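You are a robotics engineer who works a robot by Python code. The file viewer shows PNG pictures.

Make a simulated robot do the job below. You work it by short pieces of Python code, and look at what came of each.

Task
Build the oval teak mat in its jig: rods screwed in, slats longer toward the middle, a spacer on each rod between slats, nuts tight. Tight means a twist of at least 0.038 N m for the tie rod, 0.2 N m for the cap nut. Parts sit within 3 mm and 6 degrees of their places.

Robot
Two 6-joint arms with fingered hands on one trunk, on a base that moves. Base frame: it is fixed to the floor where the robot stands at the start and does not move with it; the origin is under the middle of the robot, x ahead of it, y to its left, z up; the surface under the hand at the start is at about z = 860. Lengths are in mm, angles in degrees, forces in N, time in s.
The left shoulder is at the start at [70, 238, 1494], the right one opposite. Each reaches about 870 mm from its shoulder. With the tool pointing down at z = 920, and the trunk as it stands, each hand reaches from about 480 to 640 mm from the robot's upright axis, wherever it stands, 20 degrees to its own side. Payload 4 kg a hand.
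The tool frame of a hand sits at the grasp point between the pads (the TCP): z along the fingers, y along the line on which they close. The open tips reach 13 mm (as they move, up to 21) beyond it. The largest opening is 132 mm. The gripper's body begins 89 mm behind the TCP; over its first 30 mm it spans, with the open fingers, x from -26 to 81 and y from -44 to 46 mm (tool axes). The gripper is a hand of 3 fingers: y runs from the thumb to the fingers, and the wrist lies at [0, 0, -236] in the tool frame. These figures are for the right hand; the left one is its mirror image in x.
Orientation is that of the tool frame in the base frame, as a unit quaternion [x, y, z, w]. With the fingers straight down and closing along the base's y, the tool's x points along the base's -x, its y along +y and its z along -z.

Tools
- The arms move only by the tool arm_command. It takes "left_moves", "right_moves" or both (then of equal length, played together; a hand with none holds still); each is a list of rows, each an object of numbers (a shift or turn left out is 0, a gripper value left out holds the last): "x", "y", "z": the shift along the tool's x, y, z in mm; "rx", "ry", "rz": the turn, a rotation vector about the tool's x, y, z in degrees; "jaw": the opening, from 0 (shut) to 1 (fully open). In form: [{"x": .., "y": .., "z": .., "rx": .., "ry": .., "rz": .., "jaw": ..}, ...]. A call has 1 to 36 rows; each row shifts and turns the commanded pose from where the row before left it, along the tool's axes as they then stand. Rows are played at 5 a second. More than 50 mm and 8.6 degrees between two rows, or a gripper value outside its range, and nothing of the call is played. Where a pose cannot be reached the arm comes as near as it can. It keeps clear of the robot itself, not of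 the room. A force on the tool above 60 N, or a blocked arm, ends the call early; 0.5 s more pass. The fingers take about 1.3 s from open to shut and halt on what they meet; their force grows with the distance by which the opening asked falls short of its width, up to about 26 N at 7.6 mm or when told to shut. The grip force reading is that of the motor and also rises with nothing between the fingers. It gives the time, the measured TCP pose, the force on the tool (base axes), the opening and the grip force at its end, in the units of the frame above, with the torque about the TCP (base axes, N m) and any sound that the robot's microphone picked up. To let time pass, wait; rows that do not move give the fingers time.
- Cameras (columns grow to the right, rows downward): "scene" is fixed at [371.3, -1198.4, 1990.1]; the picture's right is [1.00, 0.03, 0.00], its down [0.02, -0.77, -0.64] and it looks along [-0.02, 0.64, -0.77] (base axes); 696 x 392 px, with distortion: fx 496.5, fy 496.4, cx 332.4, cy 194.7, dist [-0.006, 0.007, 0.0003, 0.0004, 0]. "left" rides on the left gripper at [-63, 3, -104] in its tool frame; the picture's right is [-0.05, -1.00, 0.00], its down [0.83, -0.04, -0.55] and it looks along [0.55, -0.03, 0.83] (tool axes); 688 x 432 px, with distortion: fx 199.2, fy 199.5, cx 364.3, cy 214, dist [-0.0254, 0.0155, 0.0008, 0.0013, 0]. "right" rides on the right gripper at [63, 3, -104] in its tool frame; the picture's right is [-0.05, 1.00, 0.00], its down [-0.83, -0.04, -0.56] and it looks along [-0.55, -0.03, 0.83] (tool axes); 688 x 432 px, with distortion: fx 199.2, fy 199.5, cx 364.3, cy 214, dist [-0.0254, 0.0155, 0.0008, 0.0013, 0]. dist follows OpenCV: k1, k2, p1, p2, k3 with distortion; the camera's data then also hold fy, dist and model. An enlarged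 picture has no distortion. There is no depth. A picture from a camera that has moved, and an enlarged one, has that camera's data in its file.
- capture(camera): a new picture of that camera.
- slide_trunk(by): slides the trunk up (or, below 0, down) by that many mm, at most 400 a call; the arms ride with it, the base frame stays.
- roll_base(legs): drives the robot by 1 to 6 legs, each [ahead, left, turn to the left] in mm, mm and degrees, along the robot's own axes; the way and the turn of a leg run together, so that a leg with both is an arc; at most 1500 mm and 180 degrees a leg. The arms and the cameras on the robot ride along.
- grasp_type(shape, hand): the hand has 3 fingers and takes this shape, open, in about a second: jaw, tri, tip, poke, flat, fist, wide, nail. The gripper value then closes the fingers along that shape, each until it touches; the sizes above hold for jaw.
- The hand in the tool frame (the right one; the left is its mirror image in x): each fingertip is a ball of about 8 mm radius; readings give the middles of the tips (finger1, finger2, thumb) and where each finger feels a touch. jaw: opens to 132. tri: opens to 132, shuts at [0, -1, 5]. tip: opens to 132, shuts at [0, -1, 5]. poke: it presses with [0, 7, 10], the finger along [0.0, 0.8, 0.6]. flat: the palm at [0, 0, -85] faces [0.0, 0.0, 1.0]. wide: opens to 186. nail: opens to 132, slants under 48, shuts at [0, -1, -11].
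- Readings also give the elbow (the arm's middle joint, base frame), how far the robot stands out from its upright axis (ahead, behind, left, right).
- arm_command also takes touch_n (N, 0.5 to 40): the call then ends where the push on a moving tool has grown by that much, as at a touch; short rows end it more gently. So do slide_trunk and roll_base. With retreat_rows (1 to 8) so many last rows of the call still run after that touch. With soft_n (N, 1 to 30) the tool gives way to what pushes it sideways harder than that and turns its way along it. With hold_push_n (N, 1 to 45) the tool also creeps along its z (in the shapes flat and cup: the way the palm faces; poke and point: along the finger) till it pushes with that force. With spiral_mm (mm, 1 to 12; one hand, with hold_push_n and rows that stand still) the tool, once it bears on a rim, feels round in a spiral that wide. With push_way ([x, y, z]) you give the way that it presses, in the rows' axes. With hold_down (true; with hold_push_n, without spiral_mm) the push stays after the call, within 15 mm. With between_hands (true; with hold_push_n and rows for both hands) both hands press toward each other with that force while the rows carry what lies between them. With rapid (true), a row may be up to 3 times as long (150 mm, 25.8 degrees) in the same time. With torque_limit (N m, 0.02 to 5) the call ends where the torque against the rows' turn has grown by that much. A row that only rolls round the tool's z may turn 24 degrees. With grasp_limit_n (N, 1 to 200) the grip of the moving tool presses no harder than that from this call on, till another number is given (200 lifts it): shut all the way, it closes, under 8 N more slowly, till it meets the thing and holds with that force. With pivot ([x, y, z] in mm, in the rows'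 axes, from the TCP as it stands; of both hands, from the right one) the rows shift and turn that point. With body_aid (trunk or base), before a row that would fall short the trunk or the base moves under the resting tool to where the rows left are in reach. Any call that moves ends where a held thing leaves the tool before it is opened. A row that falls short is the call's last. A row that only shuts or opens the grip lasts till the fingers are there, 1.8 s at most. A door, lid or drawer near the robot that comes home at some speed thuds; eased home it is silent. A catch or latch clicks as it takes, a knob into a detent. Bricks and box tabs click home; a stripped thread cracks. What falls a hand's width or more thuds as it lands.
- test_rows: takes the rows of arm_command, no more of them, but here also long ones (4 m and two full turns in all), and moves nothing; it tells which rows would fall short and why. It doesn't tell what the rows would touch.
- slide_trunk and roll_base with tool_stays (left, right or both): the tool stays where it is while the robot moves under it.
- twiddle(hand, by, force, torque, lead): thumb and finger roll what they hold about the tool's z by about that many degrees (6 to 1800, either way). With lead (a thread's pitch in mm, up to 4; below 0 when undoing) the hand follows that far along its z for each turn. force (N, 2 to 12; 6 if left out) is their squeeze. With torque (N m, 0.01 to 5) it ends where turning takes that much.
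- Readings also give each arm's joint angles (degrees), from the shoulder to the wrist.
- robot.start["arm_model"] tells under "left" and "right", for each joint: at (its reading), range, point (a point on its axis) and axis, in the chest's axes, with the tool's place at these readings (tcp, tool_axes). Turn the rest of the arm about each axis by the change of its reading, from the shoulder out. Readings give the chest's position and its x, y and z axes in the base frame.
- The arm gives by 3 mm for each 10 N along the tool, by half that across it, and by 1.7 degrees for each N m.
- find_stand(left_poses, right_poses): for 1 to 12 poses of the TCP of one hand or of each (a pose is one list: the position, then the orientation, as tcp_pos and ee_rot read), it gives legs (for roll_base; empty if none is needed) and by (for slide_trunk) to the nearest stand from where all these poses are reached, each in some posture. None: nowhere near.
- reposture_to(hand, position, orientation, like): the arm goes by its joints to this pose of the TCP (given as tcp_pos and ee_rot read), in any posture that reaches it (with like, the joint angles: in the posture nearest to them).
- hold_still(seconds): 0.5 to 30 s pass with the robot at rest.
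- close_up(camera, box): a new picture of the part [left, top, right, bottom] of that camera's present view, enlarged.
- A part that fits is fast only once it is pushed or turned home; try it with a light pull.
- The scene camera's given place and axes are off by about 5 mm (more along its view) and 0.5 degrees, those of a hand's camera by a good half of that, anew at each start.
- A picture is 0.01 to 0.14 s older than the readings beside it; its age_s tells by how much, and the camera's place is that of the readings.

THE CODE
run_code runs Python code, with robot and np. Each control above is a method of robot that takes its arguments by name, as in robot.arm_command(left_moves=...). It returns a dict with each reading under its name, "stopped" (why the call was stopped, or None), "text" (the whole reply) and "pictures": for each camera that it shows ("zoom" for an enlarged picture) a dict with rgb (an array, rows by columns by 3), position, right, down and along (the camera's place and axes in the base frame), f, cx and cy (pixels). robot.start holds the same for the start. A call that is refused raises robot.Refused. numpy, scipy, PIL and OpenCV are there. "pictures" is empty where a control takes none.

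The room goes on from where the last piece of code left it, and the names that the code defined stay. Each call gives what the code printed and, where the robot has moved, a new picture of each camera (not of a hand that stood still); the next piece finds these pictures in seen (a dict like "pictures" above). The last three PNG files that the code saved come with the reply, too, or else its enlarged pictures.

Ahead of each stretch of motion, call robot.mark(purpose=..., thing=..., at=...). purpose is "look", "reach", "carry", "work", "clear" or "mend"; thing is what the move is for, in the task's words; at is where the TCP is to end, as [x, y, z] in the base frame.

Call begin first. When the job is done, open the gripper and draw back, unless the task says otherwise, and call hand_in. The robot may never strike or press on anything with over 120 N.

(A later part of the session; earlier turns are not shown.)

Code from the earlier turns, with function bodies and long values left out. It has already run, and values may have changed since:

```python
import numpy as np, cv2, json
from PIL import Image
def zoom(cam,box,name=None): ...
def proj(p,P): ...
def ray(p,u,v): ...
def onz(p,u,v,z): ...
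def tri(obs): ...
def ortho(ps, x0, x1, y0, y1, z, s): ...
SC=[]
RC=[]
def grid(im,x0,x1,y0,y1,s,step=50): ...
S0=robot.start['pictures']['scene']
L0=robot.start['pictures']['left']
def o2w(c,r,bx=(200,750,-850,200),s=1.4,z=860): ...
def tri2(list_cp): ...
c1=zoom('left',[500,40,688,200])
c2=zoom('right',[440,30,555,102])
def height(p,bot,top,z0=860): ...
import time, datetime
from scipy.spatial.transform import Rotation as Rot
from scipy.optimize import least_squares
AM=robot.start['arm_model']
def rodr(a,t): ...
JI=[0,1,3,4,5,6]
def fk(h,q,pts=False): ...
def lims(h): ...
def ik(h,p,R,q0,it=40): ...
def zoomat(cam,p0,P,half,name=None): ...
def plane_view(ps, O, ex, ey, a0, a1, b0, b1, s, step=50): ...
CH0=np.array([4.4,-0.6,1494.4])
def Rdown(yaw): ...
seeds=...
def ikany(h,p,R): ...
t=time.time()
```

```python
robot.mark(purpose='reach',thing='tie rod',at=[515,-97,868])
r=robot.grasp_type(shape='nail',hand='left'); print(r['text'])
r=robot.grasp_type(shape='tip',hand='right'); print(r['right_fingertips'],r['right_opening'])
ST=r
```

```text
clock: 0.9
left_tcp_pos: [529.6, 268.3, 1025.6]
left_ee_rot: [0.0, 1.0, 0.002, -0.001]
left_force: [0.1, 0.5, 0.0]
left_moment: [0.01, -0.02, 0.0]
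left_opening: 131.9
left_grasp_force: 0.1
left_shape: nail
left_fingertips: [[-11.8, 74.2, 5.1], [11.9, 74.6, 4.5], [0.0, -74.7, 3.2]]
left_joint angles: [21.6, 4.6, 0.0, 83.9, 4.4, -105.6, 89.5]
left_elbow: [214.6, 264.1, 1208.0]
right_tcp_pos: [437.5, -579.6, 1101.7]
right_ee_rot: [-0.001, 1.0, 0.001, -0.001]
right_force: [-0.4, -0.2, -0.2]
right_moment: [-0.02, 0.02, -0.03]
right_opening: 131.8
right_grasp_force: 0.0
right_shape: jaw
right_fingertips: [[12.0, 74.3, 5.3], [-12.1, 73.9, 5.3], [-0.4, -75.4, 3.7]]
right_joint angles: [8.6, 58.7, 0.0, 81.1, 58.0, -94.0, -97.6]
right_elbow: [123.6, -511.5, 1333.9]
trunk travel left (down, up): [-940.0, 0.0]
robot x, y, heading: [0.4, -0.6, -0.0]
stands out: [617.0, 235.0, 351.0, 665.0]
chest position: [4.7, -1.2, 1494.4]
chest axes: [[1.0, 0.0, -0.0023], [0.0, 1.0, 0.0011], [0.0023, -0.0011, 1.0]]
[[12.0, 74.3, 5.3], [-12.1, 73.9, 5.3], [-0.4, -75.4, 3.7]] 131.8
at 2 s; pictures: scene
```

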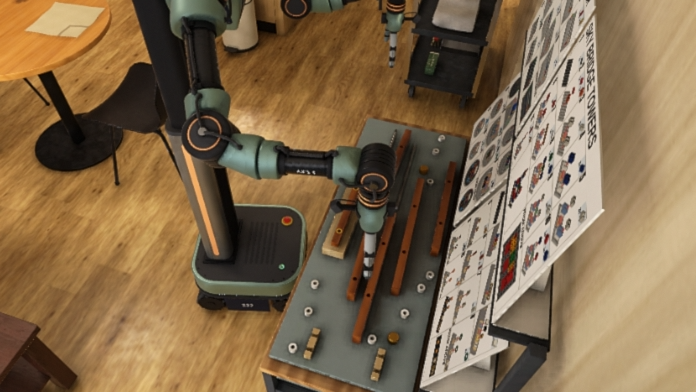

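```python
def rodrB(a,t):
    a=np.asarray(a,float); a=a/np.linalg.norm(a); K=np.array([[0,-a[2],a[1]],[a[2],0,-a[0]],[-a[1],a[0],0]])
    return np.eye(3)+np.sin(t)[:,None,None]*K+(1-np.cos(t))[:,None,None]*(K@K)
def fkB(h,Q,n=6):
    m=AM[h]; N=len(Q); R=np.tile(np.eye(3),(N,1,1)); t=np.zeros((N,3)); P=[];AX=[]
    for k,i in enumerate(JI[:n]):
        p=np.array(m['point'][i]); P.append(R@p+t); AX.append(R@np.array(m['axis'][i]))
        Ri=rodrB(m['axis'][i],np.radians(Q[:,k]-m['at'][i])); t=t+np.einsum('nij,nj->ni',R,p-Ri@p); R=R@Ri
    return R,t,np.stack(P,1),np.stack(AX,1)
def ikB(h,P,RT):
    """batch IK (chest frame). returns list of (Q,margin) for both wrist branches"""
    m=AM[h]; N=len(P); W0=np.array(m['point'][5]); TA=np.array(m['tool_axes']).T
    w_t=TA.T@(W0-np.array(m['tcp']))
    W=P+RT@w_t
    Q=np.zeros((N,6)); Q[:,:3]=[20,20,70]
    for it in range(30):
        R,t,PP,AX=fkB(h,Q,3); Wc=R@W0+t; e=W-Wc
        J=np.cross(AX,Wc[:,None]-PP).transpose(0,2,1)
        dq=np.degrees(np.einsum('nji,nj->ni',J,np.linalg.solve(J@J.transpose(0,2,1)+100*np.eye(3),e[...,None])[...,0]))
        mx=np.abs(dq).max(1,keepdims=True); dq*=np.minimum(1,20/np.maximum(mx,1e-9))
        Q[:,:3]+=dq; Q[:,2]=np.clip(Q[:,2],2,160)
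    R,t,PP,AX=fkB(h,Q,3); err=np.linalg.norm(W-(R@W0+t),axis=1)
    M=R.transpose(0,2,1)@RT@TA.T   # = R5 R6 R7
    a5,a6,a7=[np.array(m['axis'][i])/np.linalg.norm(m['axis'][i]) for i in (4,5,6)]
    v=M@a7; out=[]
    A=a5@a7-(a5@a6)*(a6@a7); B=a5@np.cross(a6,a7); C=v@a5-(a5@a6)*(a6@a7)
    ph=np.arctan2(B,A); ac=np.arccos(np.clip(C/np.hypot(A,B),-1,1))
    def ang(ax,u,w):
        u=u-np.outer(u@ax,ax); w=w-np.outer(w@ax,ax); return np.arctan2(np.cross(u,w)@ax,(u*w).sum(1))
    L=lims(h)
    for s in(1,-1):
        t6=ph+s*ac; R6=rodrB(a6,t6); t5=ang(a5,R6@a7,v); R56=rodrB(a5,t5)@R6
        M7=R56.transpose(0,2,1)@M; t7=ang(a7,np.tile(a6,(N,1)),M7@a6)
        q=Q.copy(); q[:,3]=np.degrees(t5)+m['at'][4]; q[:,4]=np.degrees(t6)+m['at'][5]; q[:,5]=np.degrees(t7)+m['at'][6]
        q[:,3:]=(q[:,3:]+180)%360-180
        mg=np.minimum(q-L[:,0],L[:,1]-q); mg[:,2]=np.minimum(mg[:,2],(q[:,2]-18)/2); mg=mg.min(1); mg[err>1]=-99
        out.append((q,mg))
    if np.nanmean(out[0][0][:,4])>np.nanmean(out[1][0][:,4]): out=out[::-1]
    return out   # [j6<0 branch, j6>0 branch]
def Rz(d): return rodr([0,0,1],np.radians(d))
def Rx(d): return rodr([1,0,0],np.radians(d))
def Ry(d): return rodr([0,1,0],np.radians(d))
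TH=-16.0; JC=np.array([399.,-325.,0])
def T2W(a,b,z): return JC+Rz(TH)@np.array([a,b,z],float)
def W2T(p): return Rz(-TH)@(np.asarray(p,float)-JC)
def evalS(h,S,p,R):
    """S: N x 4 (x,y,heading,trunk dz) world; returns Q, margin"""
    S=np.atleast_2d(np.asarray(S,float)); Rb=rodrB([0,0,1],np.radians(-S[:,2]))
    P=np.einsum('nij,nj->ni',Rb,np.asarray(p,float)-np.c_[S[:,0],S[:,1],S[:,3]])-CH0
    return ikB(h,P,Rb@R)
print(evalS('right',[[0,0,0,0]],[437.7,-579.2,1101.8],Rdown(180)))
print(evalS('left',[[0,0,0,0]],[529.5,268.4,1025.2],Rdown(180)))
def Rhor(yaw,up,pitch=0): # tool z horizontal along yaw; up=+1: tool x up
    z=np.array([np.cos(np.radians(yaw)),np.sin(np.radians(yaw)),0]); x=np.array([0,0,up*1.]); return np.column_stack([x,np.cross(z,x),z])
rod2c=np.array([515,-97,868.]); rod1c=np.array([572,-168,868.])
hR=np.array([376,-404,0.]); hL=np.array([421,-247,0.])
G=np.array([[*T2W(a,b,0)[:2],TH+ps,0] for a in range(-700,-370,25) for b in range(-200,700,25) for ps in range(-70,21,10)])
def best(h,S,p,Rs):
    return np.max([np.maximum(*[o[1] for o in evalS(h,S,p,R)]) for R in Rs],0)
t=time.time()
res={}
for hn,hp in(('R',hR),('L',hL)):
    m=np.minimum(evalS('right',G,hp+[0,0,1190],Rdown(180+TH))[0][1],evalS('right',G,hp+[0,0,1150],Rdown(180+TH))[0][1])
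    idx=np.where(m>1)[0]; S=G[idx]
    m2=best('left',S,hp+[0,0,1040],[Rhor(y,-1) for y in range(-150,-20,20)])
    for rn,rp in(('rod1',rod1c),('rod2',rod2c)):
        m3=[evalS('left',S+[0,0,0,dz],rp,Rdown(90+TH))[0][1] for dz in(0,-100,-200,-300)]
        for j,dz in enumerate((0,-100,-200)):
            tot=np.minimum(np.minimum(m[idx],m2),m3[j]); o=np.argsort(-tot)[:3]
            print(hn,rn,dz,[(W2T([*S[i,:2],0])[:2].round().tolist(),S[i,2]-TH,round(tot[i],1)) for i in o])
print(time.time()-t)
```

```text
[(array([[  9.47416423,  57.6946225 ,  79.94704015,  56.72790159,
        -94.15989983, -98.49720492]]), array([20.84010017])), (array([[   9.47416423,   57.6946225 ,   79.94704015, -123.26306906,
          94.16048619,   81.50596575]]), array([20.83951381]))]
[(array([[  21.60737066,    4.43877106,   83.19375667,    4.20647677,
        -104.95305789,   89.43902754]]), array([10.04694211])), (array([[  21.60737066,    4.43877106,   83.19375667, -175.78977291,
         104.95773785,  -90.56040759]]), array([-11.78977291]))]
R rod1 0 [([-450.0, 400.0], np.float64(-40.0), np.float64(4.2)), ([-375.0, 450.0], np.float64(-50.0), np.float64(4.2)), ([-450.0, 375.0], np.float64(-40.0), np.float64(4.0))]
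R rod1 -100 [([-525.0, 300.0], np.float64(-30.0), np.float64(5.1)), ([-450.0, 400.0], np.float64(-40.0), np.float64(4.9)), ([-375.0, 450.0], np.float64(-50.0), np.float64(4.2))]
R rod1 -200 [([-525.0, 300.0], np.float64(-30.0), np.float64(5.1)), ([-450.0, 400.0], np.float64(-40.0), np.float64(4.9)), ([-575.0, 200.0], np.float64(-20.0), np.float64(4.5))]
R rod2 0 [([-525.0, 300.0], np.float64(-30.0), np.float64(5.1)), ([-450.0, 400.0], np.float64(-40.0), np.float64(4.9)), ([-575.0, 200.0], np.float64(-20.0), np.float64(4.2))]
R rod2 -100 [([-600.0, 200.0], np.float64(-20.0), np.float64(5.4)), ([-525.0, 300.0], np.float64(-30.0), np.float64(5.1)), ([-450.0, 400.0], np.float64(-40.0), np.float64(4.9))]
R rod2 -200 [([-625.0, 100.0], np.float64(-10.0), np.float64(5.4)), ([-600.0, 200.0], np.float64(-20.0), np.float64(5.4)), ([-575.0, 200.0], np.float64(-20.0), np.float64(4.5))]
L rod1 0 [([-700.0, 0.0], np.float64(20.0), np.float64(-99.0)), ([-700.0, 25.0], np.float64(20.0), np.float64(-99.0)), ([-700.0, 50.0], np.float64(20.0), np.float64(-99.0))]
L rod1 -100 [([-375.0, 600.0], np.float64(-50.0), np.float64(-1.6)), ([-400.0, 275.0], np.float64(20.0), np.float64(-99.0)), ([-400.0, 375.0], np.float64(10.0), np.float64(-99.0))]
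L rod1 -200 [([-375.0, 625.0], np.float64(-50.0), np.float64(4.9)), ([-375.0, 600.0], np.float64(-50.0), np.float64(2.7)), ([-450.0, 525.0], np.float64(-40.0), np.float64(2.4))]
L rod2 0 [([-375.0, 600.0], np.float64(-50.0), np.float64(2.7)), ([-400.0, 600.0], np.float64(-50.0), np.float64(2.4)), ([-450.0, 525.0], np.float64(-40.0), np.float64(0.4))]
L rod2 -100 [([-450.0, 550.0], np.float64(-40.0), np.float64(5.3)), ([-475.0, 550.0], np.float64(-40.0), np.float64(5.2)), ([-525.0, 475.0], np.float64(-30.0), np.float64(5.1))]
L rod2 -200 [([-600.0, 375.0], np.float64(-20.0), np.float64(6.0)), ([-475.0, 550.0], np.float64(-40.0), np.float64(5.2)), ([-525.0, 475.0], np.float64(-30.0), np.float64(5.1))]
5.715548276901245
at 2 s; pictures: none, as the robot has not moved
```

```python
full=robot.capture(camera='scene')['pictures']['scene']
bx=(-900,1100,-1100,1400)
im=grid(ortho([full],*bx,0,0.45),*bx,0.45,200)
Image.fromarray(im).save('f1.png')
Image.fromarray(grid(ortho([L0],*bx,0,0.45),*bx,0.45,200)).save('f2.png')
for a,b,ps in [(-450,400,-40),(-460,390,-40),(-470,370,-37),(-490,350,-35),(-500,330,-33),(-510,320,-32)]:
    S=[[*T2W(a,b,0)[:2],TH+ps,0]]
    print(a,b,ps,np.round(S[0]),[ (o[0][0].round().tolist(),o[1].round(1)[0]) for o in (evalS('right',S,hR+[0,0,1190],Rdown(180+TH))[0],evalS('right',S,hR+[0,0,1150],Rdown(180+TH))[0],evalS('left',S,rod1c,Rdown(90+TH))[0],evalS('left',S,rod2c,Rdown(90+TH))[0])])
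    for y in range(-150,-20,20): print('    ',y,[(o[0][0].round().tolist(),o[1].round(1)[0]) for o in evalS('left',S,hR+[0,0,1040],Rhor(y,-1))]) if a==-470 else 0
```

```text
-450 400 -40 [ 77. 184. -56.   0.] [([59.0, -16.0, 46.0, -8.0, -107.0, -118.0], np.float64(6.8)), ([57.0, -16.0, 43.0, -9.0, -101.0, -118.0], np.float64(7.1)), ([39.0, -2.0, 26.0, -2.0, -65.0, 42.0], np.float64(4.2)), ([13.0, -4.0, 66.0, -4.0, -80.0, 42.0], np.float64(19.2))]
-460 390 -40 [ 64. 177. -56.   0.] [([61.0, -17.0, 43.0, -9.0, -105.0, -117.0], np.float64(5.6)), ([59.0, -17.0, 40.0, -9.0, -100.0, -117.0], np.float64(6.0)), ([39.0, -1.0, 26.0, -1.0, -65.0, 41.0], np.float64(3.8)), ([13.0, -2.0, 66.0, -2.0, -80.0, 41.0], np.float64(20.9))]
-470 370 -37 [ 49. 160. -53.   0.] [([57.0, -17.0, 50.0, -9.0, -108.0, -116.0], np.float64(6.2)), ([55.0, -16.0, 47.0, -9.0, -103.0, -115.0], np.float64(6.5)), ([47.0, -2.0, 11.0, -1.0, -58.0, 39.0], np.float64(-3.6)), ([15.0, -2.0, 64.0, -3.0, -79.0, 38.0], np.float64(20.5))]
     -150 [([38.0, -6.0, 30.0, 84.0, -91.0, -22.0], np.float64(-99.0)), ([38.0, -6.0, 30.0, -96.0, 91.0, 158.0], np.float64(-99.0))]
     -130 [([48.0, -7.0, 2.0, 98.0, -74.0, -42.0], np.float64(-99.0)), ([48.0, -7.0, 2.0, -82.0, 74.0, 138.0], np.float64(-99.0))]
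     -110 [([40.0, -10.0, 8.0, 114.0, -56.0, -51.0], np.float64(-99.0)), ([40.0, -10.0, 8.0, -66.0, 56.0, 129.0], np.float64(-99.0))]
     -90 [([21.0, -17.0, 37.0, 123.0, -36.0, -58.0], np.float64(5.8)), ([21.0, -17.0, 37.0, -57.0, 36.0, 122.0], np.float64(5.8))]
     -70 [([19.0, -24.0, 34.0, 165.0, -32.0, -101.0], np.float64(-1.5)), ([19.0, -24.0, 34.0, -15.0, 32.0, 79.0], np.float64(-1.5))]
     -50 [([35.0, -29.0, 2.0, -157.0, -59.0, -127.0], np.float64(-99.0)), ([35.0, -29.0, 2.0, 23.0, 59.0, 53.0], np.float64(-99.0))]
     -30 [([37.0, -32.0, 2.0, -139.0, -73.0, -137.0], np.float64(-99.0)), ([37.0, -32.0, 2.0, 41.0, 73.0, 43.0], np.float64(-99.0))]
-490 350 -35 [ 24. 147. -51.   0.] [([58.0, -17.0, 48.0, -9.0, -108.0, -113.0], np.float64(5.8)), ([56.0, -17.0, 45.0, -9.0, -102.0, -113.0], np.float64(6.2)), ([52.0, -1.0, 2.0, -1.0, -54.0, 36.0], np.float64(-99.0)), ([17.0, -1.0, 61.0, -1.0, -78.0, 36.0], np.float64(21.4))]
-500 330 -33 [  9. 130. -49.   0.] [([57.0, -18.0, 51.0, -10.0, -109.0, -111.0], np.float64(5.5)), ([54.0, -17.0, 48.0, -10.0, -103.0, -111.0], np.float64(5.9)), ([52.0, -1.0, 2.0, -1.0, -54.0, 34.0], np.float64(-99.0)), ([18.0, -1.0, 59.0, -1.0, -78.0, 33.0], np.float64(20.6))]
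-510 320 -32 [ -3. 123. -48.   0.] [([57.0, -18.0, 50.0, -10.0, -108.0, -110.0], np.float64(5.4)), ([55.0, -17.0, 47.0, -10.0, -103.0, -110.0], np.float64(5.7)), ([43.0, -1.0, 22.0, -0.0, -65.0, 33.0], np.float64(-99.0)), ([20.0, -0.0, 57.0, -0.0, -77.0, 32.0], np.float64(19.4))]
at 2 s; pictures: f1.png, f2.png
```

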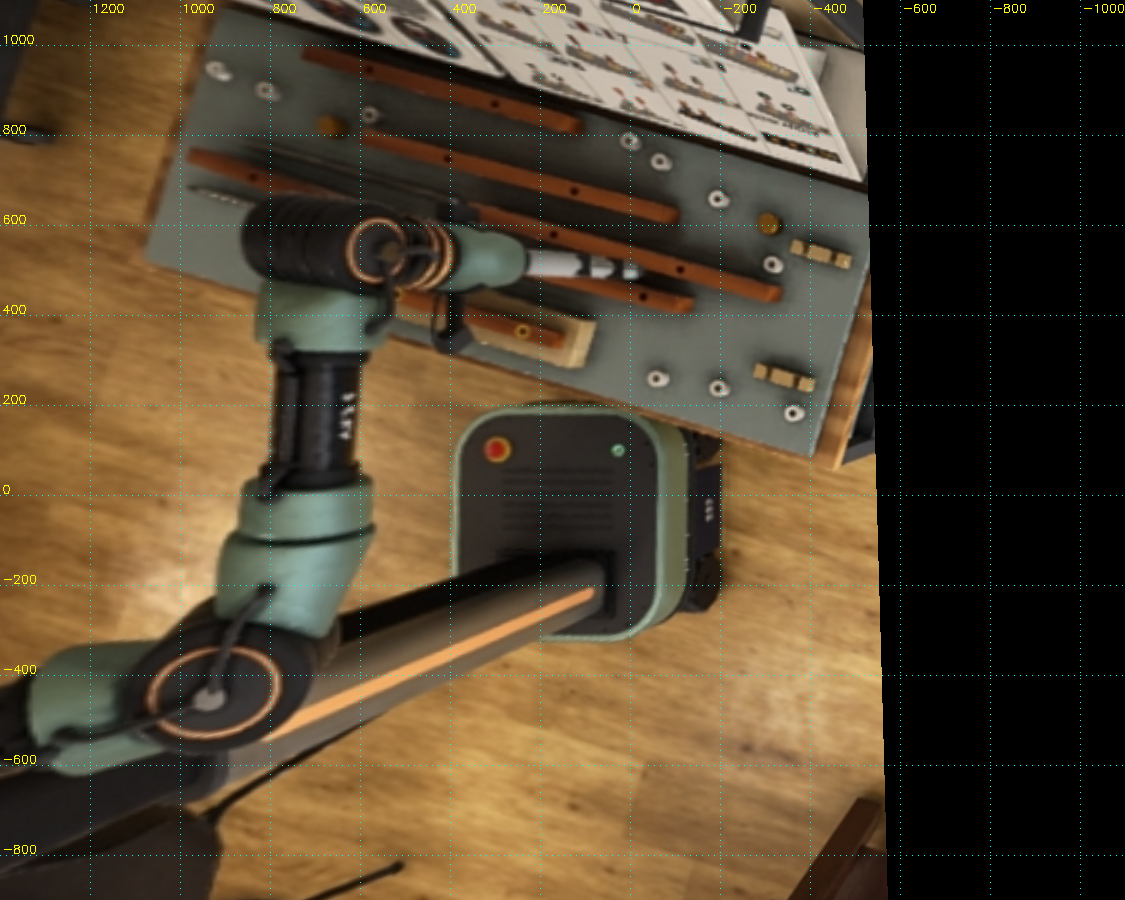

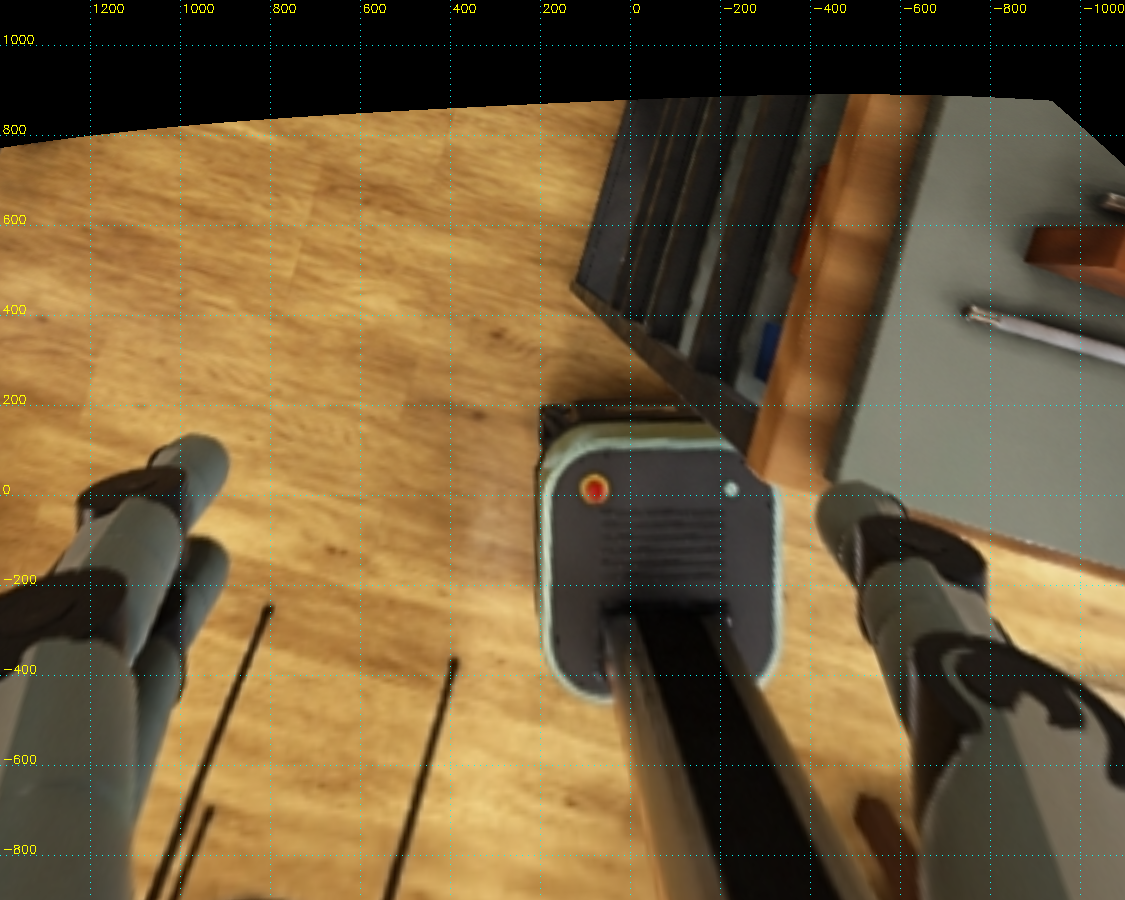

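```python
LOG=[]
def upd(r):
    global ST
    ST=r; LOG.append({k:v for k,v in r.items() if k not in('pictures',)}); return r
def pose(h,r=None):
    r=r or ST; return np.array(r[h+'_tcp_pos'],float),Rot.from_quat(r[h+'_ee_rot']).as_matrix()
def show(h,r=None):
    r=r or ST; p,R=pose(h,r)
    print(h,'t',r['clock'],'stop:',r['stopped'],'p',p,'T',W2T(p).round(1),'z',R[:,2].round(3),'x',R[:,0].round(3),'\n   F',r[h+'_force'],'M',r[h+'_moment'],'open',r[h+'_opening'],'grip',r[h+'_grasp_force'],'tips',r[h+'_fingertips'],'q',r[h+'_joint angles'])
    ex={k:v for k,v in r.items() if k not in robot.start and k!='pictures'}
    if ex: print('   ',ex)
def leg_to(x,y,hd):
    x0,y0,h0=ST['robot x, y, heading']; th=np.radians(hd-h0)
    d=Rz(-h0)@np.array([x-x0,y-y0,0])
    if abs(th)>1e-6: d=Rz(-np.degrees(th)/2)@d*(th/2)/np.sin(th/2)
    return [round(float(d[0]),1),round(float(d[1]),1),round(float(hd-h0),2)]
leg=leg_to(77,184,-56); print(leg)
robot.mark(purpose='reach',thing='tie rod',at=[515,-97,868])
r=upd(robot.roll_base(legs=[leg])); print(r['text'])
```

```text
[-19.8, 207.1, -56.0]
clock: 4.9
left_tcp_pos: [593.2, -110.3, 1026.4]
left_ee_rot: [0.473, 0.881, 0.001, 0.0]
left_force: [0.3, -0.1, -0.4]
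left_moment: [0.0, -0.03, -0.02]
left_opening: 131.9
left_grasp_force: 0.1
left_shape: nail
left_fingertips: [[-11.8, 74.2, 5.1], [11.9, 74.6, 4.5], [0.0, -74.7, 3.2]]
left_joint angles: [21.7, 4.6, 0.0, 83.9, 4.4, -105.5, 89.5]
left_elbow: [416.6, 149.3, 1209.2]
right_tcp_pos: [-164.2, -501.2, 1101.2]
right_ee_rot: [0.473, 0.881, 0.003, -0.001]
right_force: [0.9, 0.4, 0.0]
right_moment: [0.0, 0.0, 0.04]
right_opening: 131.8
right_grasp_force: 0.1
right_shape: tip
right_fingertips: [[12.0, 74.3, 5.3], [-12.1, 73.9, 5.3], [-0.4, -75.4, 3.7]]
right_joint angles: [8.7, 58.7, 0.0, 81.1, 57.9, -94.0, -97.6]
right_elbow: [-281.8, -203.1, 1335.8]
trunk travel left (down, up): [-940.0, 0.0]
robot x, y, heading: [80.0, 185.9, -56.3]
stands out: [618.0, 236.0, 350.0, 665.0]
chest position: [77.2, 179.0, 1494.1]
chest axes: [[0.5532, -0.833, -0.0029], [0.833, 0.5532, 0.0016], [0.0003, -0.0033, 1.0]]
at 5 s; pictures: scene, right, left
```

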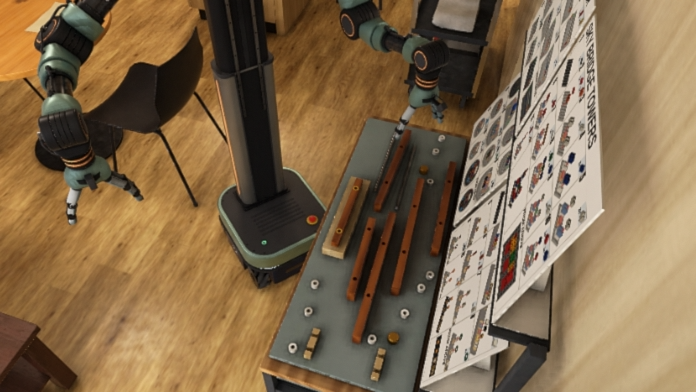

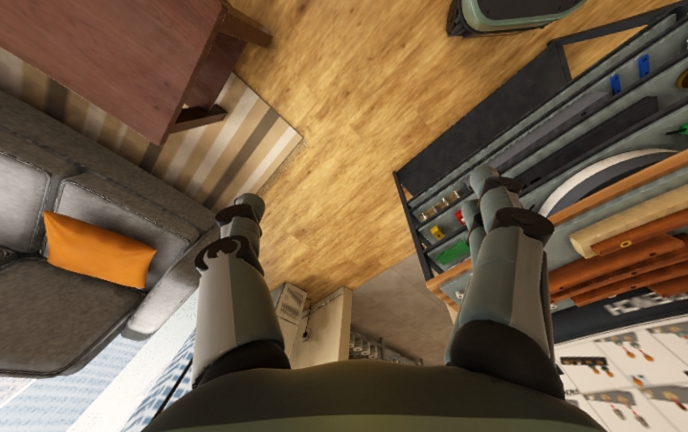

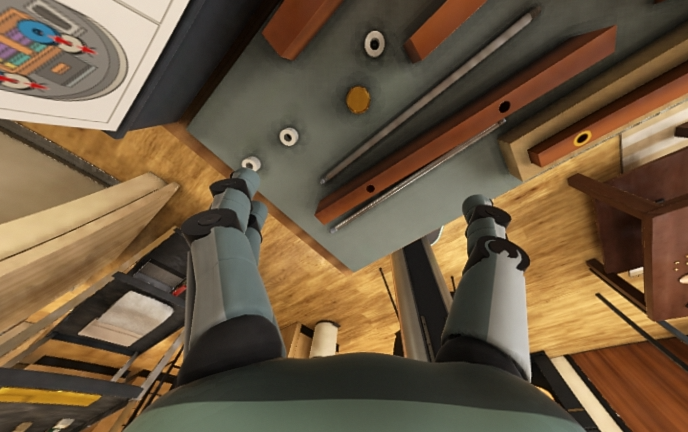

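```python
def tiles(cam,box,w=116):
    W,H=(696,392) if cam=='scene' else (688,432); h=w*H/W; out=[]
    nx=max(1,int(np.ceil((box[2]-box[0]-w)/(w*0.72)))+1); ny=max(1,int(np.ceil((box[3]-box[1]-h)/(h*0.62)))+1)
    for l in np.linspace(box[0],max(box[0],box[2]-w),nx):
        for t in np.linspace(box[1],max(box[1],box[3]-h),ny):
            l2=min(l,W-w); t2=min(t,H-h)
            out.append(zoom(cam,[float(l2),float(t2),float(l2+w),float(t2+h)]))
    return out
SC1=tiles('scene',[265,110,475,392]); LC1=tiles('left',[220,0,688,270],150)
EA=Rz(TH)[:,0]; EB=Rz(TH)[:,1]
def tview(ps,z,a0,a1,b0,b1,s,step=50):
    # table frame, up=+a, left=+b ; labels are -b , -a
    return plane_view(ps,T2W(0,0,z),-EB,-EA,-b1,-b0,-a1,-a0,s,step)
Image.fromarray(tview(SC1,900,-70,320,-500,420,1.6)).save('g1.png')
Image.fromarray(tview(LC1,900,-70,320,-50,420,2.6)).save('g2.png')
```

```text
at 5 s; pictures: g1.png, g2.png
```

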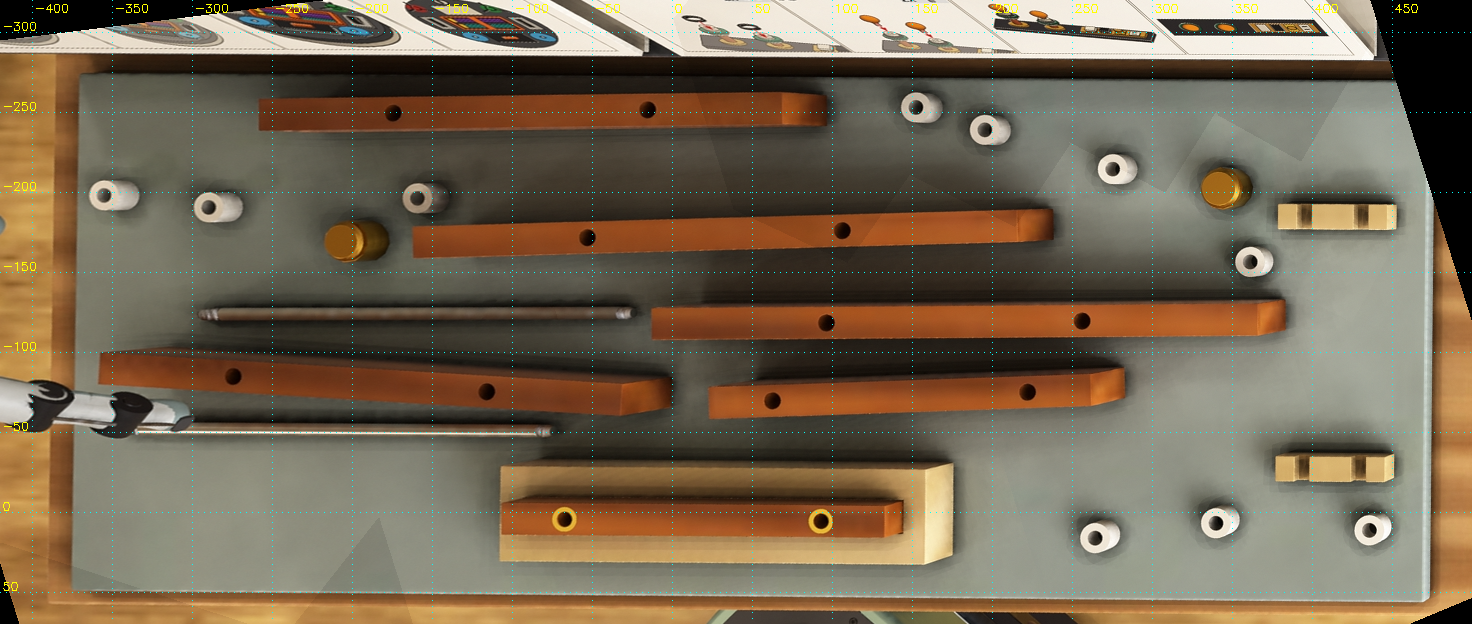

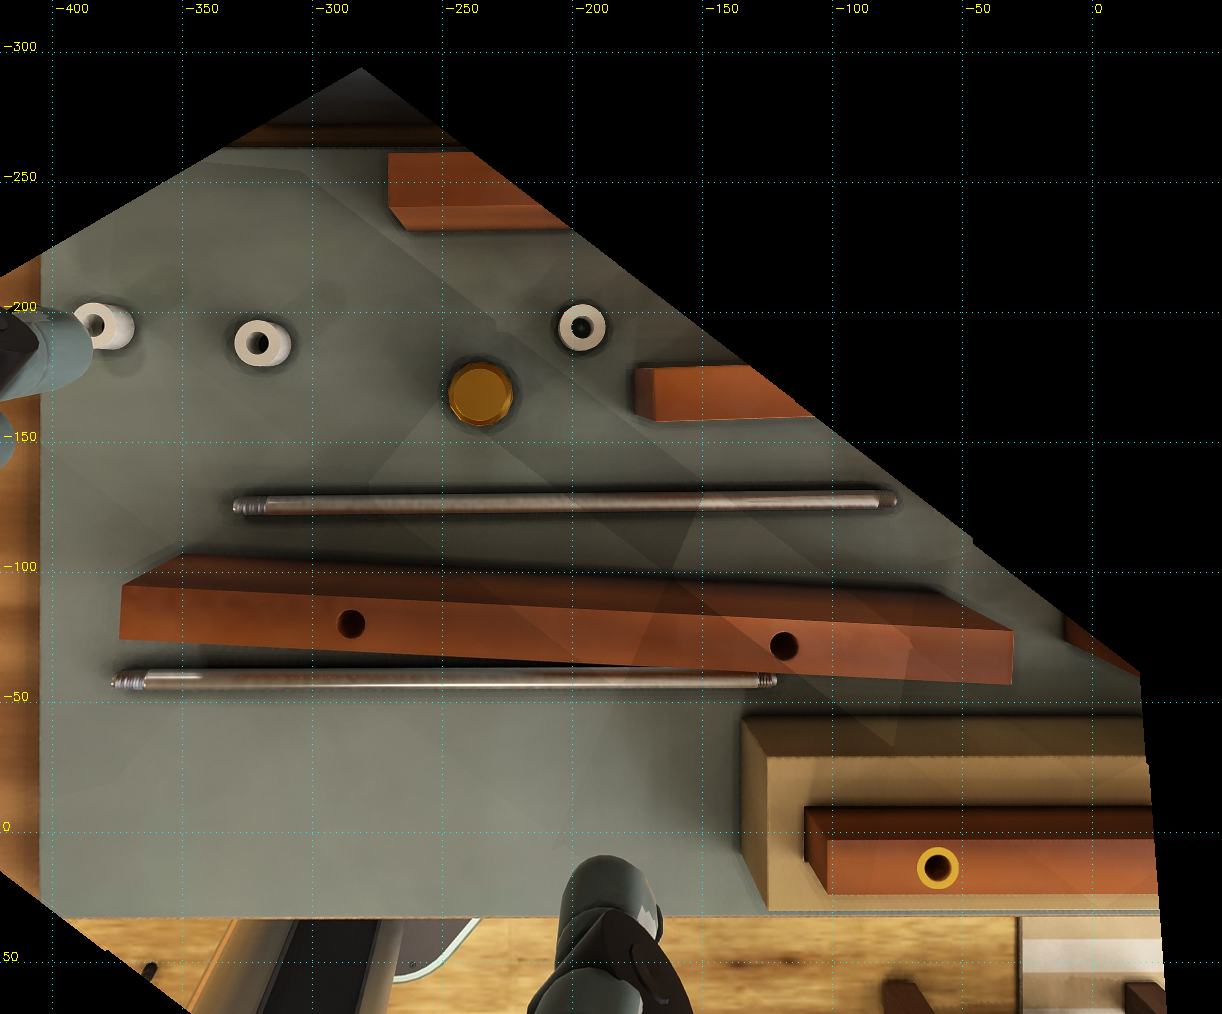

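```python
from scipy.ndimage import map_coordinates, gaussian_filter1d
def sample(p,P):
    uv,dz=proj(p,P); h,w=p['rgb'].shape[:2]
    ok=(dz>0)&(uv[...,0]>1)&(uv[...,0]<w-2)&(uv[...,1]>1)&(uv[...,1]<h-2)
    return np.stack([map_coordinates(p['rgb'][...,c].astype('f4'),[uv[...,1],uv[...,0]],order=1,mode='nearest') for c in range(3)],-1),ok
def pick(ps,P,rad=12):
    best=None
    for p in ps:
        Q=np.asarray(P,float)+rad*np.array([[1,0,0],[-1,0,0],[0,1,0],[0,-1,0]])
        uv,dz=proj(p,Q); h,w=p['rgb'].shape[:2]
        if (dz<=0).any(): continue
        m=min(uv[:,0].min(),w-uv[:,0].max(),uv[:,1].min(),h-uv[:,1].max())
        if m>0 and (best is None or m+p['f']>best[0]): best=(m+p['f'],p)
    return best and best[1]
def feat(kind,c):
    c=c.astype('f4')+4
    if kind=='ins': return np.log(c[...,1])      # brass ring against the dark hole
    if kind=='hole': return np.log(c[...,0])
    return np.log(c.mean(-1))
def fitcircle(p,C,r,kind='hole',search=7,ex=(1,0,0),ey=(0,1,0),sign=1,dbg=None):
    """circle whose inside is darker (sign=1) than outside; returns centre on the plane, radius, inlier share"""
    C=np.asarray(C,float).copy(); ex=np.asarray(ex,float); ey=np.asarray(ey,float)
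    th=np.linspace(0,2*np.pi,72,endpoint=False); U=np.cos(th)[:,None]*ex+np.sin(th)[:,None]*ey
    if search>0:
        g=np.arange(-search,search+.01,0.4); A,B=np.meshgrid(g,g); CC=C+A.reshape(-1,1)*ex+B.reshape(-1,1)*ey
        a,ok1=sample(p,CC[:,None]+(r*1.18)*U[None,::2]); b,_=sample(p,CC[:,None]+(r*0.8)*U[None,::2])
        d=sign*(feat(kind,a)-feat(kind,b))*ok1; sc=np.sign(d)*np.sqrt(np.abs(d)); sc=sc.mean(1); C=CC[np.argmax(sc)]
    for it,w in enumerate((0.35,0.2,0.15)):
        rr=np.linspace(r*(1-w)-.2,r*(1+w)+.2,61); v,ok=sample(p,C+rr[None,:,None]*U[:,None]); f=v[...,1] if kind=='ins' else v[...,0] if kind=='hole' else v.mean(-1)
        gr=sign*gaussian_filter1d(f,3,axis=1,order=1,mode='nearest'); k=gr[:,2:-2].argmax(1)+2; pk=gr[np.arange(72),k]
        good=ok.all(1)&(pk>0.25*np.percentile(pk,75)); 
        if good.sum()<15: return None
        x=(rr[k]*np.cos(th))[good]; y=(rr[k]*np.sin(th))[good]
        s=least_squares(lambda z:np.hypot(x-z[0],y-z[1])-z[2],[0,0,r],loss='cauchy',f_scale=0.08)
        C=C+s.x[0]*ex+s.x[1]*ey; r=s.x[2]; inl=(np.abs(s.fun)<0.2).sum()/72
    if dbg is not None:
        w=max(11,r*1.6); s_=55/w; im=plane_view([p],C,ex,ey,-w,w,-w,w,s_,0)[:109,:109].copy(); im=cv2.copyMakeBorder(im,0,110-im.shape[0],0,110-im.shape[1],0)
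        for t in th[::3]: im[int(55+r*s_*np.sin(t)),int(55+r*s_*np.cos(t))]=(0,255,0)
        dbg.append(im)
    return C,r,inl
def montage(ims,name,n=12):
    ims=ims+[np.zeros_like(ims[0])]*((-len(ims))%n); Image.fromarray(np.vstack([np.hstack(ims[i:i+n]) for i in range(0,len(ims),n)])).save(name)
def g1(c,r): return T2W(320-(r+.5)/1.6,420-(c+.5)/1.6,900)
def toz(cam,P,z): c=cam['position']; return c+(P-c)*(z-c[2])/(P[2]-c[2])
PX={'iL':(564,519),'iR':(821,521),'Al':(393,113),'Ar':(648,110),'Bl':(587,237),'Br':(842,230),'Cl':(826,322),'Cr':(1082,321),'Dl':(772,400),'Dr':(1028,392),'El':(233,376),'Er':(487,391),
's1':(104,195),'s2':(208,207),'s3':(417,198),'s4':(916,107),'s5':(984,129),'s6':(1113,168),'s7':(1250,261),'s8':(1095,538),'s9':(1216,523),'s10':(1369,530)}
ZZ={'i':912,'s':882}
F={k:toz(S0,g1(*v),ZZ.get(k[0],907)) for k,v in PX.items()}
kindof=lambda k:'ins' if k[0]=='i' else 'sp' if k[0]=='s' else 'hole'
OBS=[]; dbg=[]
def observe(cam,view,ps,keys,Fg,search=7,dbg=None,cor=None,minin=0.55):
    out=[]
    for k in keys:
        ps2=[cor(p) for p in ps] if cor else ps
        p=pick(ps2,Fg[k])
        if p is None: continue
        o=fitcircle(p,Fg[k],4.9,kindof(k),search,dbg=dbg)
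        if o is None: continue
        C,r_,inl=o
        if dbg is not None: cv2.putText(dbg[-1],'%s %.1f %.2f'%(k,r_,inl),(1,10),0,0.35,(0,255,255),1)
        if inl<minin or abs(r_-4.9)>0.8: continue
        d=C-p['position']; Rc=np.column_stack([p['right'],p['down'],p['along']]); dc=np.linalg.solve(Rc,d); 
        p0=[a for a,b in zip(ps,ps2) if b is p][0]
        out.append(dict(cam=cam,view=view,key=k,xy=dc[:2]/dc[2],pos=p0['position'],Rc=np.column_stack([p0['right'],p0['down'],p0['along']]),rang=r_/dc[2],C=C))
    return out
OBS+=observe('scene','S',SC1,F,F,4,dbg)
OBS+=observe('right','R0',RC,F,F,14,dbg)
OBS+=observe('left','L1',LC1,F,F,10,dbg)
OBS+=observe('left','L0',[c1],F,F,10,dbg)
montage(dbg,'h1.png')
for o in OBS:
    if o['cam']!='scene': print(o['view'],o['key'],(o['C']-F[o['key']]).round(1))
```

```text
R0 iL [ 8.1 11.9  0. ]
R0 iR [8.4 8.9 0. ]
R0 Br [10.9  9.5  0. ]
R0 Cl [9.9 9.2 0. ]
R0 Cr [10.6  6.2  0. ]
R0 Dl [9.1 9.8 0. ]
R0 Dr [10.1  6.9  0. ]
R0 El [ 9.9 18.3  0. ]
R0 s4 [10.7 10.8  0. ]
R0 s5 [10.2  9.7  0. ]
R0 s6 [10.2  9.3  0. ]
R0 s7 [10.1  7.8  0. ]
R0 s8 [9.4 7.1 0. ]
L1 iL [ 1.1 10.4  0. ]
L1 Er [ 1.8 12.2  0. ]
L0 El [ 1.5 10.6  0. ]
at 5 s; pictures: h1.png
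```

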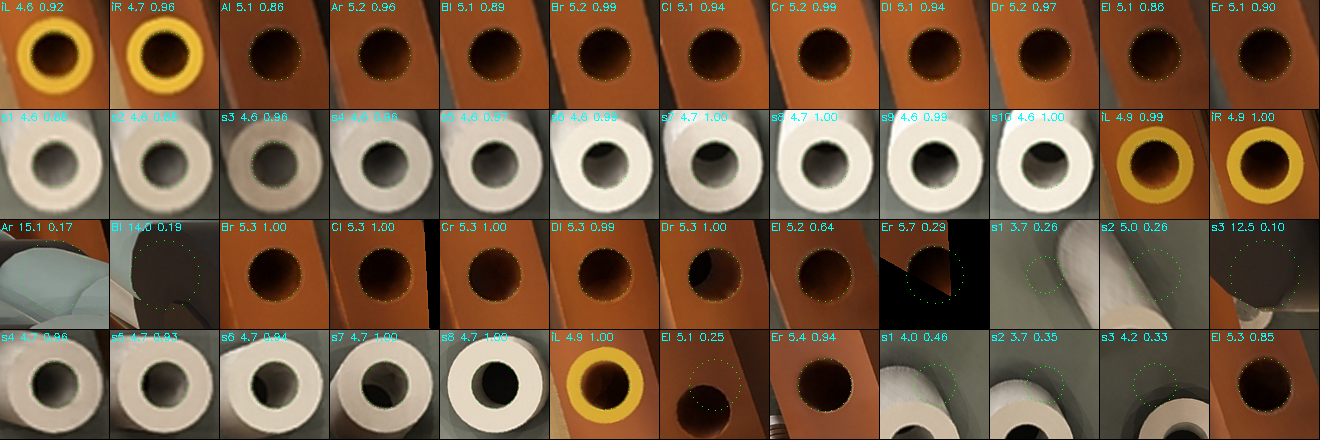

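```python
OBS=[o for o in OBS if o['view']!='L1']
F2={k:v+[1.5,12,0] for k,v in F.items()}; dbg=[]
OBS+=observe('left','L1',LC1,F,F2,6,dbg,minin=0.45)
CAMS=['scene','left','right']
PRI={'scene':(5,0.5),'left':(2.5,0.3),'right':(2.5,0.3)}
def BA(OBS,F,sv=(0.3,0.05),extra=None,verbose=True):
    keys=sorted({o['key'] for o in OBS}); views=sorted({o['view'] for o in OBS if o['cam']!='scene'})
    grp=lambda k: k[0] if k[0] in 'is' and k[-1]!='*' else ('h' if k[0] in 'ABCDE' and k[-1]!='*' else None)
    ki={k:i for i,k in enumerate(keys)}; vi={v:i for i,v in enumerate(views)}
    n0=18; n1=n0+3*len(keys); n2=n1+6*len(views)
    x0=np.r_[np.zeros(18),np.concatenate([F[k] for k in keys]),np.zeros(6*len(views)),[912,882,907,160]]
    oc=np.array([CAMS.index(o['cam']) for o in OBS]); ok=np.array([ki[o['key']] for o in OBS]); ov=np.array([vi.get(o['view'],-1) for o in OBS])
    POS=np.array([o['pos'] for o in OBS]); RC_=np.array([o['Rc'] for o in OBS]); XY=np.array([o['xy'] for o in OBS]); RI=np.linalg.inv(RC_)
    SG=np.array([o.get('sg',0.00012 if o['cam']=='scene' else 0.0004) for o in OBS])
    def f(x):
        D=x[:18].reshape(3,6); X=x[n0:n1].reshape(-1,3); V=np.vstack([x[n1:n2].reshape(-1,6),np.zeros(6)]); zi,zs,zh,L=x[n2:]
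        d=D[oc]+V[ov]; pc=np.einsum('nij,nj->ni',RI,X[ok]-POS)-d[:,:3]; pc=Rot.from_rotvec(np.radians(-d[:,3:])).apply(pc)
        r=[((pc[:,:2]/pc[:,2:]-XY)/SG[:,None]).ravel()]
        for i,c in enumerate(CAMS): r+=[D[i,:3]/PRI[c][0],D[i,3:]/PRI[c][1]]
        r+=[(V[:-1,:3]/sv[0]).ravel(),(V[:-1,3:]/sv[1]).ravel()]
        r.append(np.array([(X[ki[k],2]-{'i':zi,'s':zs,'h':zh}[grp(k)])/0.1 for k in keys if grp(k)]))
        r.append(np.array([(np.linalg.norm(X[ki[a]]-X[ki[b]])-L)/0.05 for a,b in[('iL','iR')]+[(s+'l',s+'r') for s in 'ABCDE'] if a in ki and b in ki]))
        r.append((x[n0:n1]-x0[n0:n1])/100)
        if extra: r.append(np.atleast_1d(extra({k:X[ki[k]] for k in keys},x[n2:])))
        return np.concatenate(r)
    s=least_squares(f,x0,loss='soft_l1',f_scale=2,x_scale='jac'); x=s.x
    cov=np.linalg.pinv(s.jac.T@s.jac); sd=np.sqrt(np.diag(cov))
    CAL={c:x[6*i:6*i+6] for i,c in enumerate(CAMS)}; X={k:x[n0+3*i:n0+3*i+3] for k,i in ki.items()}
    V={v:x[n1+6*i:n1+6*i+6] for v,i in vi.items()}
    if verbose:
        for i,c in enumerate(CAMS): print(c,CAL[c].round(2),'+-',sd[6*i:6*i+6].round(2))
        print('zi zs zh L',x[n2:].round(2),sd[n2:].round(2))
        e=np.linalg.norm(s.fun[:2*len(OBS)].reshape(-1,2),axis=1); print('rms',np.sqrt((e**2).mean()).round(2),[(o['view'],o['key'],round(a,1)) for o,a in zip(OBS,e) if a>3])
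        if verbose>1:
            for v in V: print(v,V[v].round(2))
    return CAL,X,V
def corr(p,d):
    q=dict(p); Rc=np.column_stack([p['right'],p['down'],p['along']]); q['position']=p['position']+Rc@d[:3]
    R2=Rc@Rot.from_rotvec(np.radians(d[3:])).as_matrix(); q['right'],q['down'],q['along']=R2.T; return q
CAL,X,V=BA(OBS,F,verbose=2)
for k in X: print(k,X[k].round(1),W2T(X[k]).round(1))
montage(dbg,'h1.png')
```

```text
scene [ 1.4   1.18 -1.3   0.37  0.12 -0.64] +- [2.94 2.21 3.82 0.07 0.1  0.13]
left [-0.46 -0.9  -0.69  0.12  0.11  0.01] +- [1.28 1.71 1.7  0.24 0.13 0.14]
right [ 0.99 -2.85 -1.52 -0.04  0.01 -0.12] +- [1.54 1.66 1.69 0.1  0.09 0.13]
zi zs zh L [914.1  881.67 909.62 160.03] [2.09 2.09 2.05 0.46]
rms 0.3 []
L0 [ 0.02  0.01 -0.03 -0.    0.01  0.  ]
L1 [-0.03 -0.02  0.02  0.   -0.   -0.  ]
R0 [ 0.01 -0.04 -0.02 -0.    0.   -0.  ]
Al [ 690.2 -218.5  909.6] [250.6 182.7 909.6]
Ar [ 649.2 -373.2  909.6] [253.8  22.7 909.6]
Bl [ 582.4 -315.7  909.6] [173.7  59.5 909.6]
Br [ 543.6 -470.9  909.6] [ 179.3 -100.4  909.6]
Cl [ 490.9 -446.3  909.6] [121.8 -91.3 909.6]
Cr [ 449.2 -600.8  909.6] [ 124.2 -251.3  909.6]
Dl [ 453.1 -400.7  909.6] [ 72.9 -57.8 909.6]
Dr [ 415.7 -556.2  909.6] [  79.8 -217.7  909.6]
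El [558.6 -78.2 909.6] [ 85.3 281.2 909.6]
Er [ 506.6 -229.5  909.6] [ 77.1 121.4 909.6]
iL [ 416.6 -259.6  914.1] [ -1.1  67.7 914.1]
iR [ 372.7 -413.5  914.1] [-9.000e-01 -9.230e+01  9.141e+02]
s1 [697.8   1.1 881.7] [197.3 395.8 881.7]
s10 [ 273.4 -727.1  881.7] [  -9.9 -421.2  881.7]
s2 [672.2 -62.2 881.7] [190.2 327.9 881.7]
s3 [ 641.6 -193.8  881.7] [197.  193.  881.7]
s4 [ 611.3 -518.7  881.7] [ 257.5 -127.6  881.7]
s5 [ 585.6 -557.5  881.7] [ 243.4 -172.   881.7]
s6 [ 539.3 -630.   881.7] [ 219.  -254.5  881.7]
s7 [ 458.5 -699.1  881.7] [ 160.3 -343.2  881.7]
s8 [ 315.5 -556.7  881.7] [ -16.4 -245.7  881.7]
s9 [ 303.9 -633.7  881.7] [  -6.3 -323.   881.7]
at 5 s; pictures: h1.png
```

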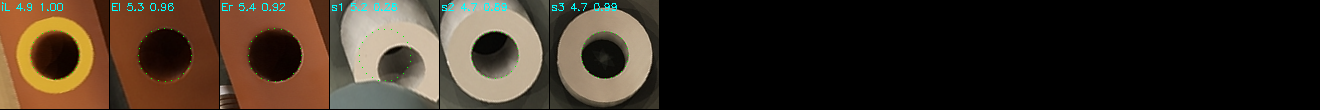

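```python
L1=seen['left'] if 'left' in seen else None
L1=robot.capture(camera='left')['pictures']['left']
def cc(cam,p): return corr(p,CAL[cam])
ends={'r1l':(127,336),'r1r':(127,62),'r2l':(56,388),'r2r':(56,114)}
ims=[]; EZ={}
for k,(a,b) in ends.items():
    P=T2W(a,b,873.6); pl=zoomat('left',cc('left',L1),P,57); ps=zoomat('scene',cc('scene',S0),P,58); EZ[k]=(pl,ps)
    ims.append(np.hstack([tview([cc('left',pl)],873.6,a-12,a+12,b-25,b+25,10,5),tview([cc('scene',ps)],873.6,a-12,a+12,b-25,b+25,10,5),tview([cc('right',p) for p in RC],873.6,a-12,a+12,b-25,b+25,10,5)]))
Image.fromarray(np.vstack(ims)).save('h1.png')
```

```text
at 5 s; pictures: h1.png
```

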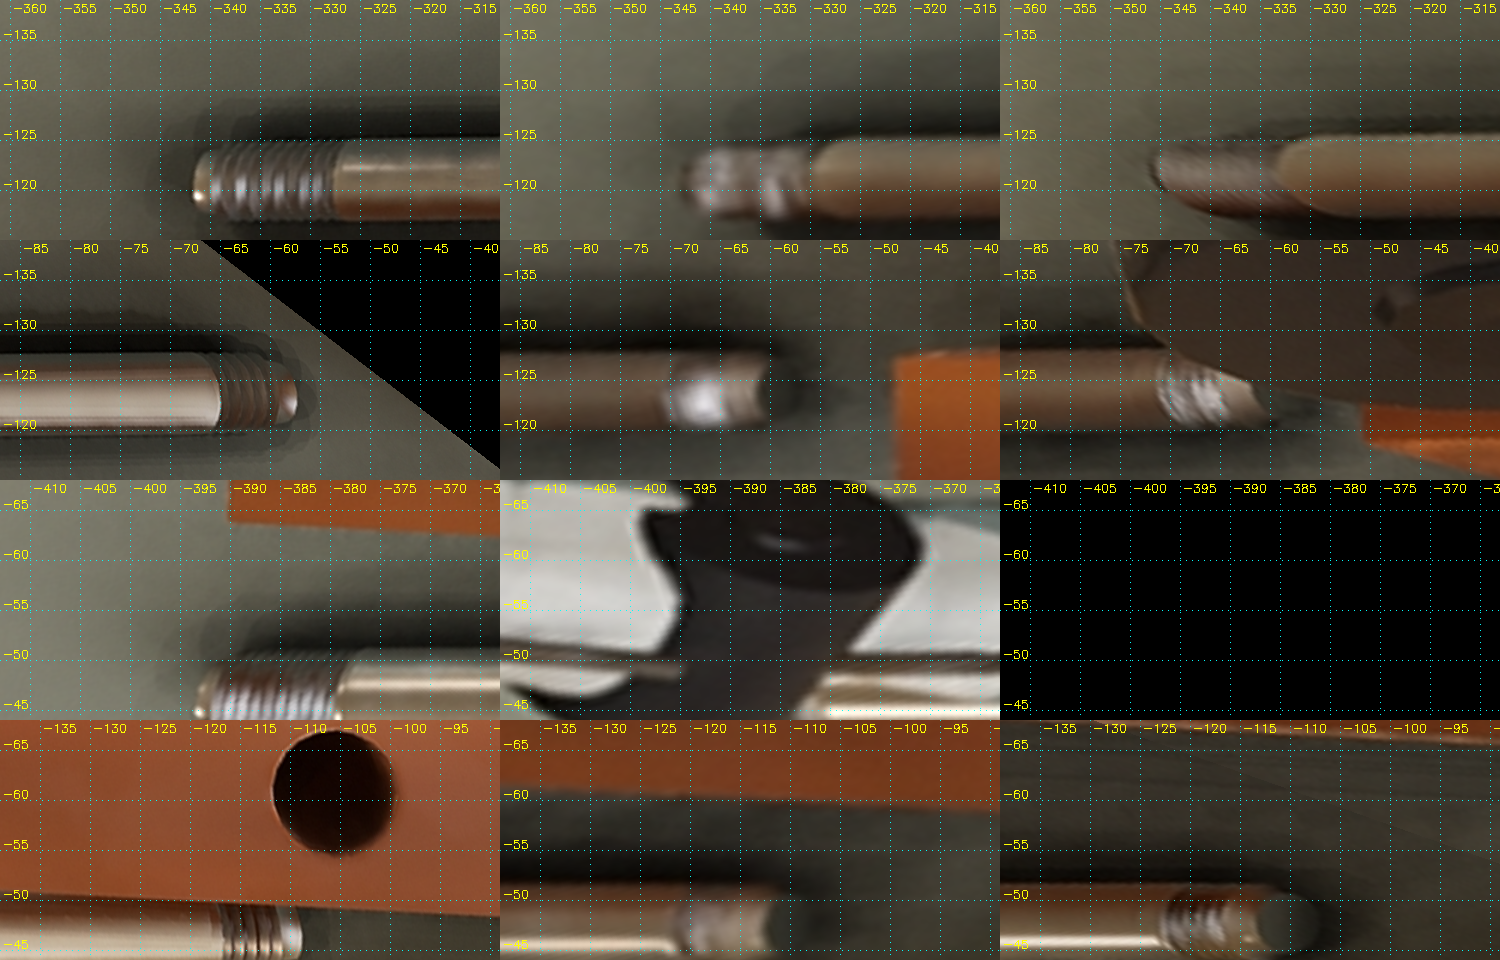

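```python
def gam(im,g=0.45,k=1.0): return (255*np.clip(k*im/255.,0,1)**g).astype('u1')
ims=[]
for ps,k in (([cc('right',c2)],'iR'),([cc('scene',p) for p in SC1],'iR'),([cc('left',p) for p in LC1],'iL')):
    a,b,z=W2T(X[k]); ims.append(gam(tview(ps,z,a-10,a+10,b-10,b+10,20,0),0.5,3))
    c=ps[0]['position']; d=c-X[k]; print(k,np.degrees(np.arctan2(np.hypot(d[0],d[1]),d[2])))
Image.fromarray(np.hstack(ims)).save('h1.png')
# nut seen on vertical planes
def vview(ps,P,w,h0,h1,s,step=5):
    d=np.asarray(P,float)-ps[0]['position']; d[2]=0; d/=np.linalg.norm(d); ex=np.cross(d,[0,0,1.])
    return plane_view(ps,[P[0],P[1],0],ex,[0,0,-1.],-w,w,-h1,-h0,s,step)
nz=[]
for z in (884,887,890,893):
    nz.append(np.vstack([tview([cc('right',p) for p in RC],z,150,190,215,260,8,10),tview([cc('left',p) for p in LC1],z,150,190,215,260,8,10),tview([cc('scene',p) for p in SC1],z,150,190,215,260,8,10)]))
Image.fromarray(np.hstack(nz)).save('h2.png')
```

```text
iR 28.878488236803737
iR 36.1609493844389
iL 47.0739696008421
at 5 s; pictures: h1.png, h2.png
```

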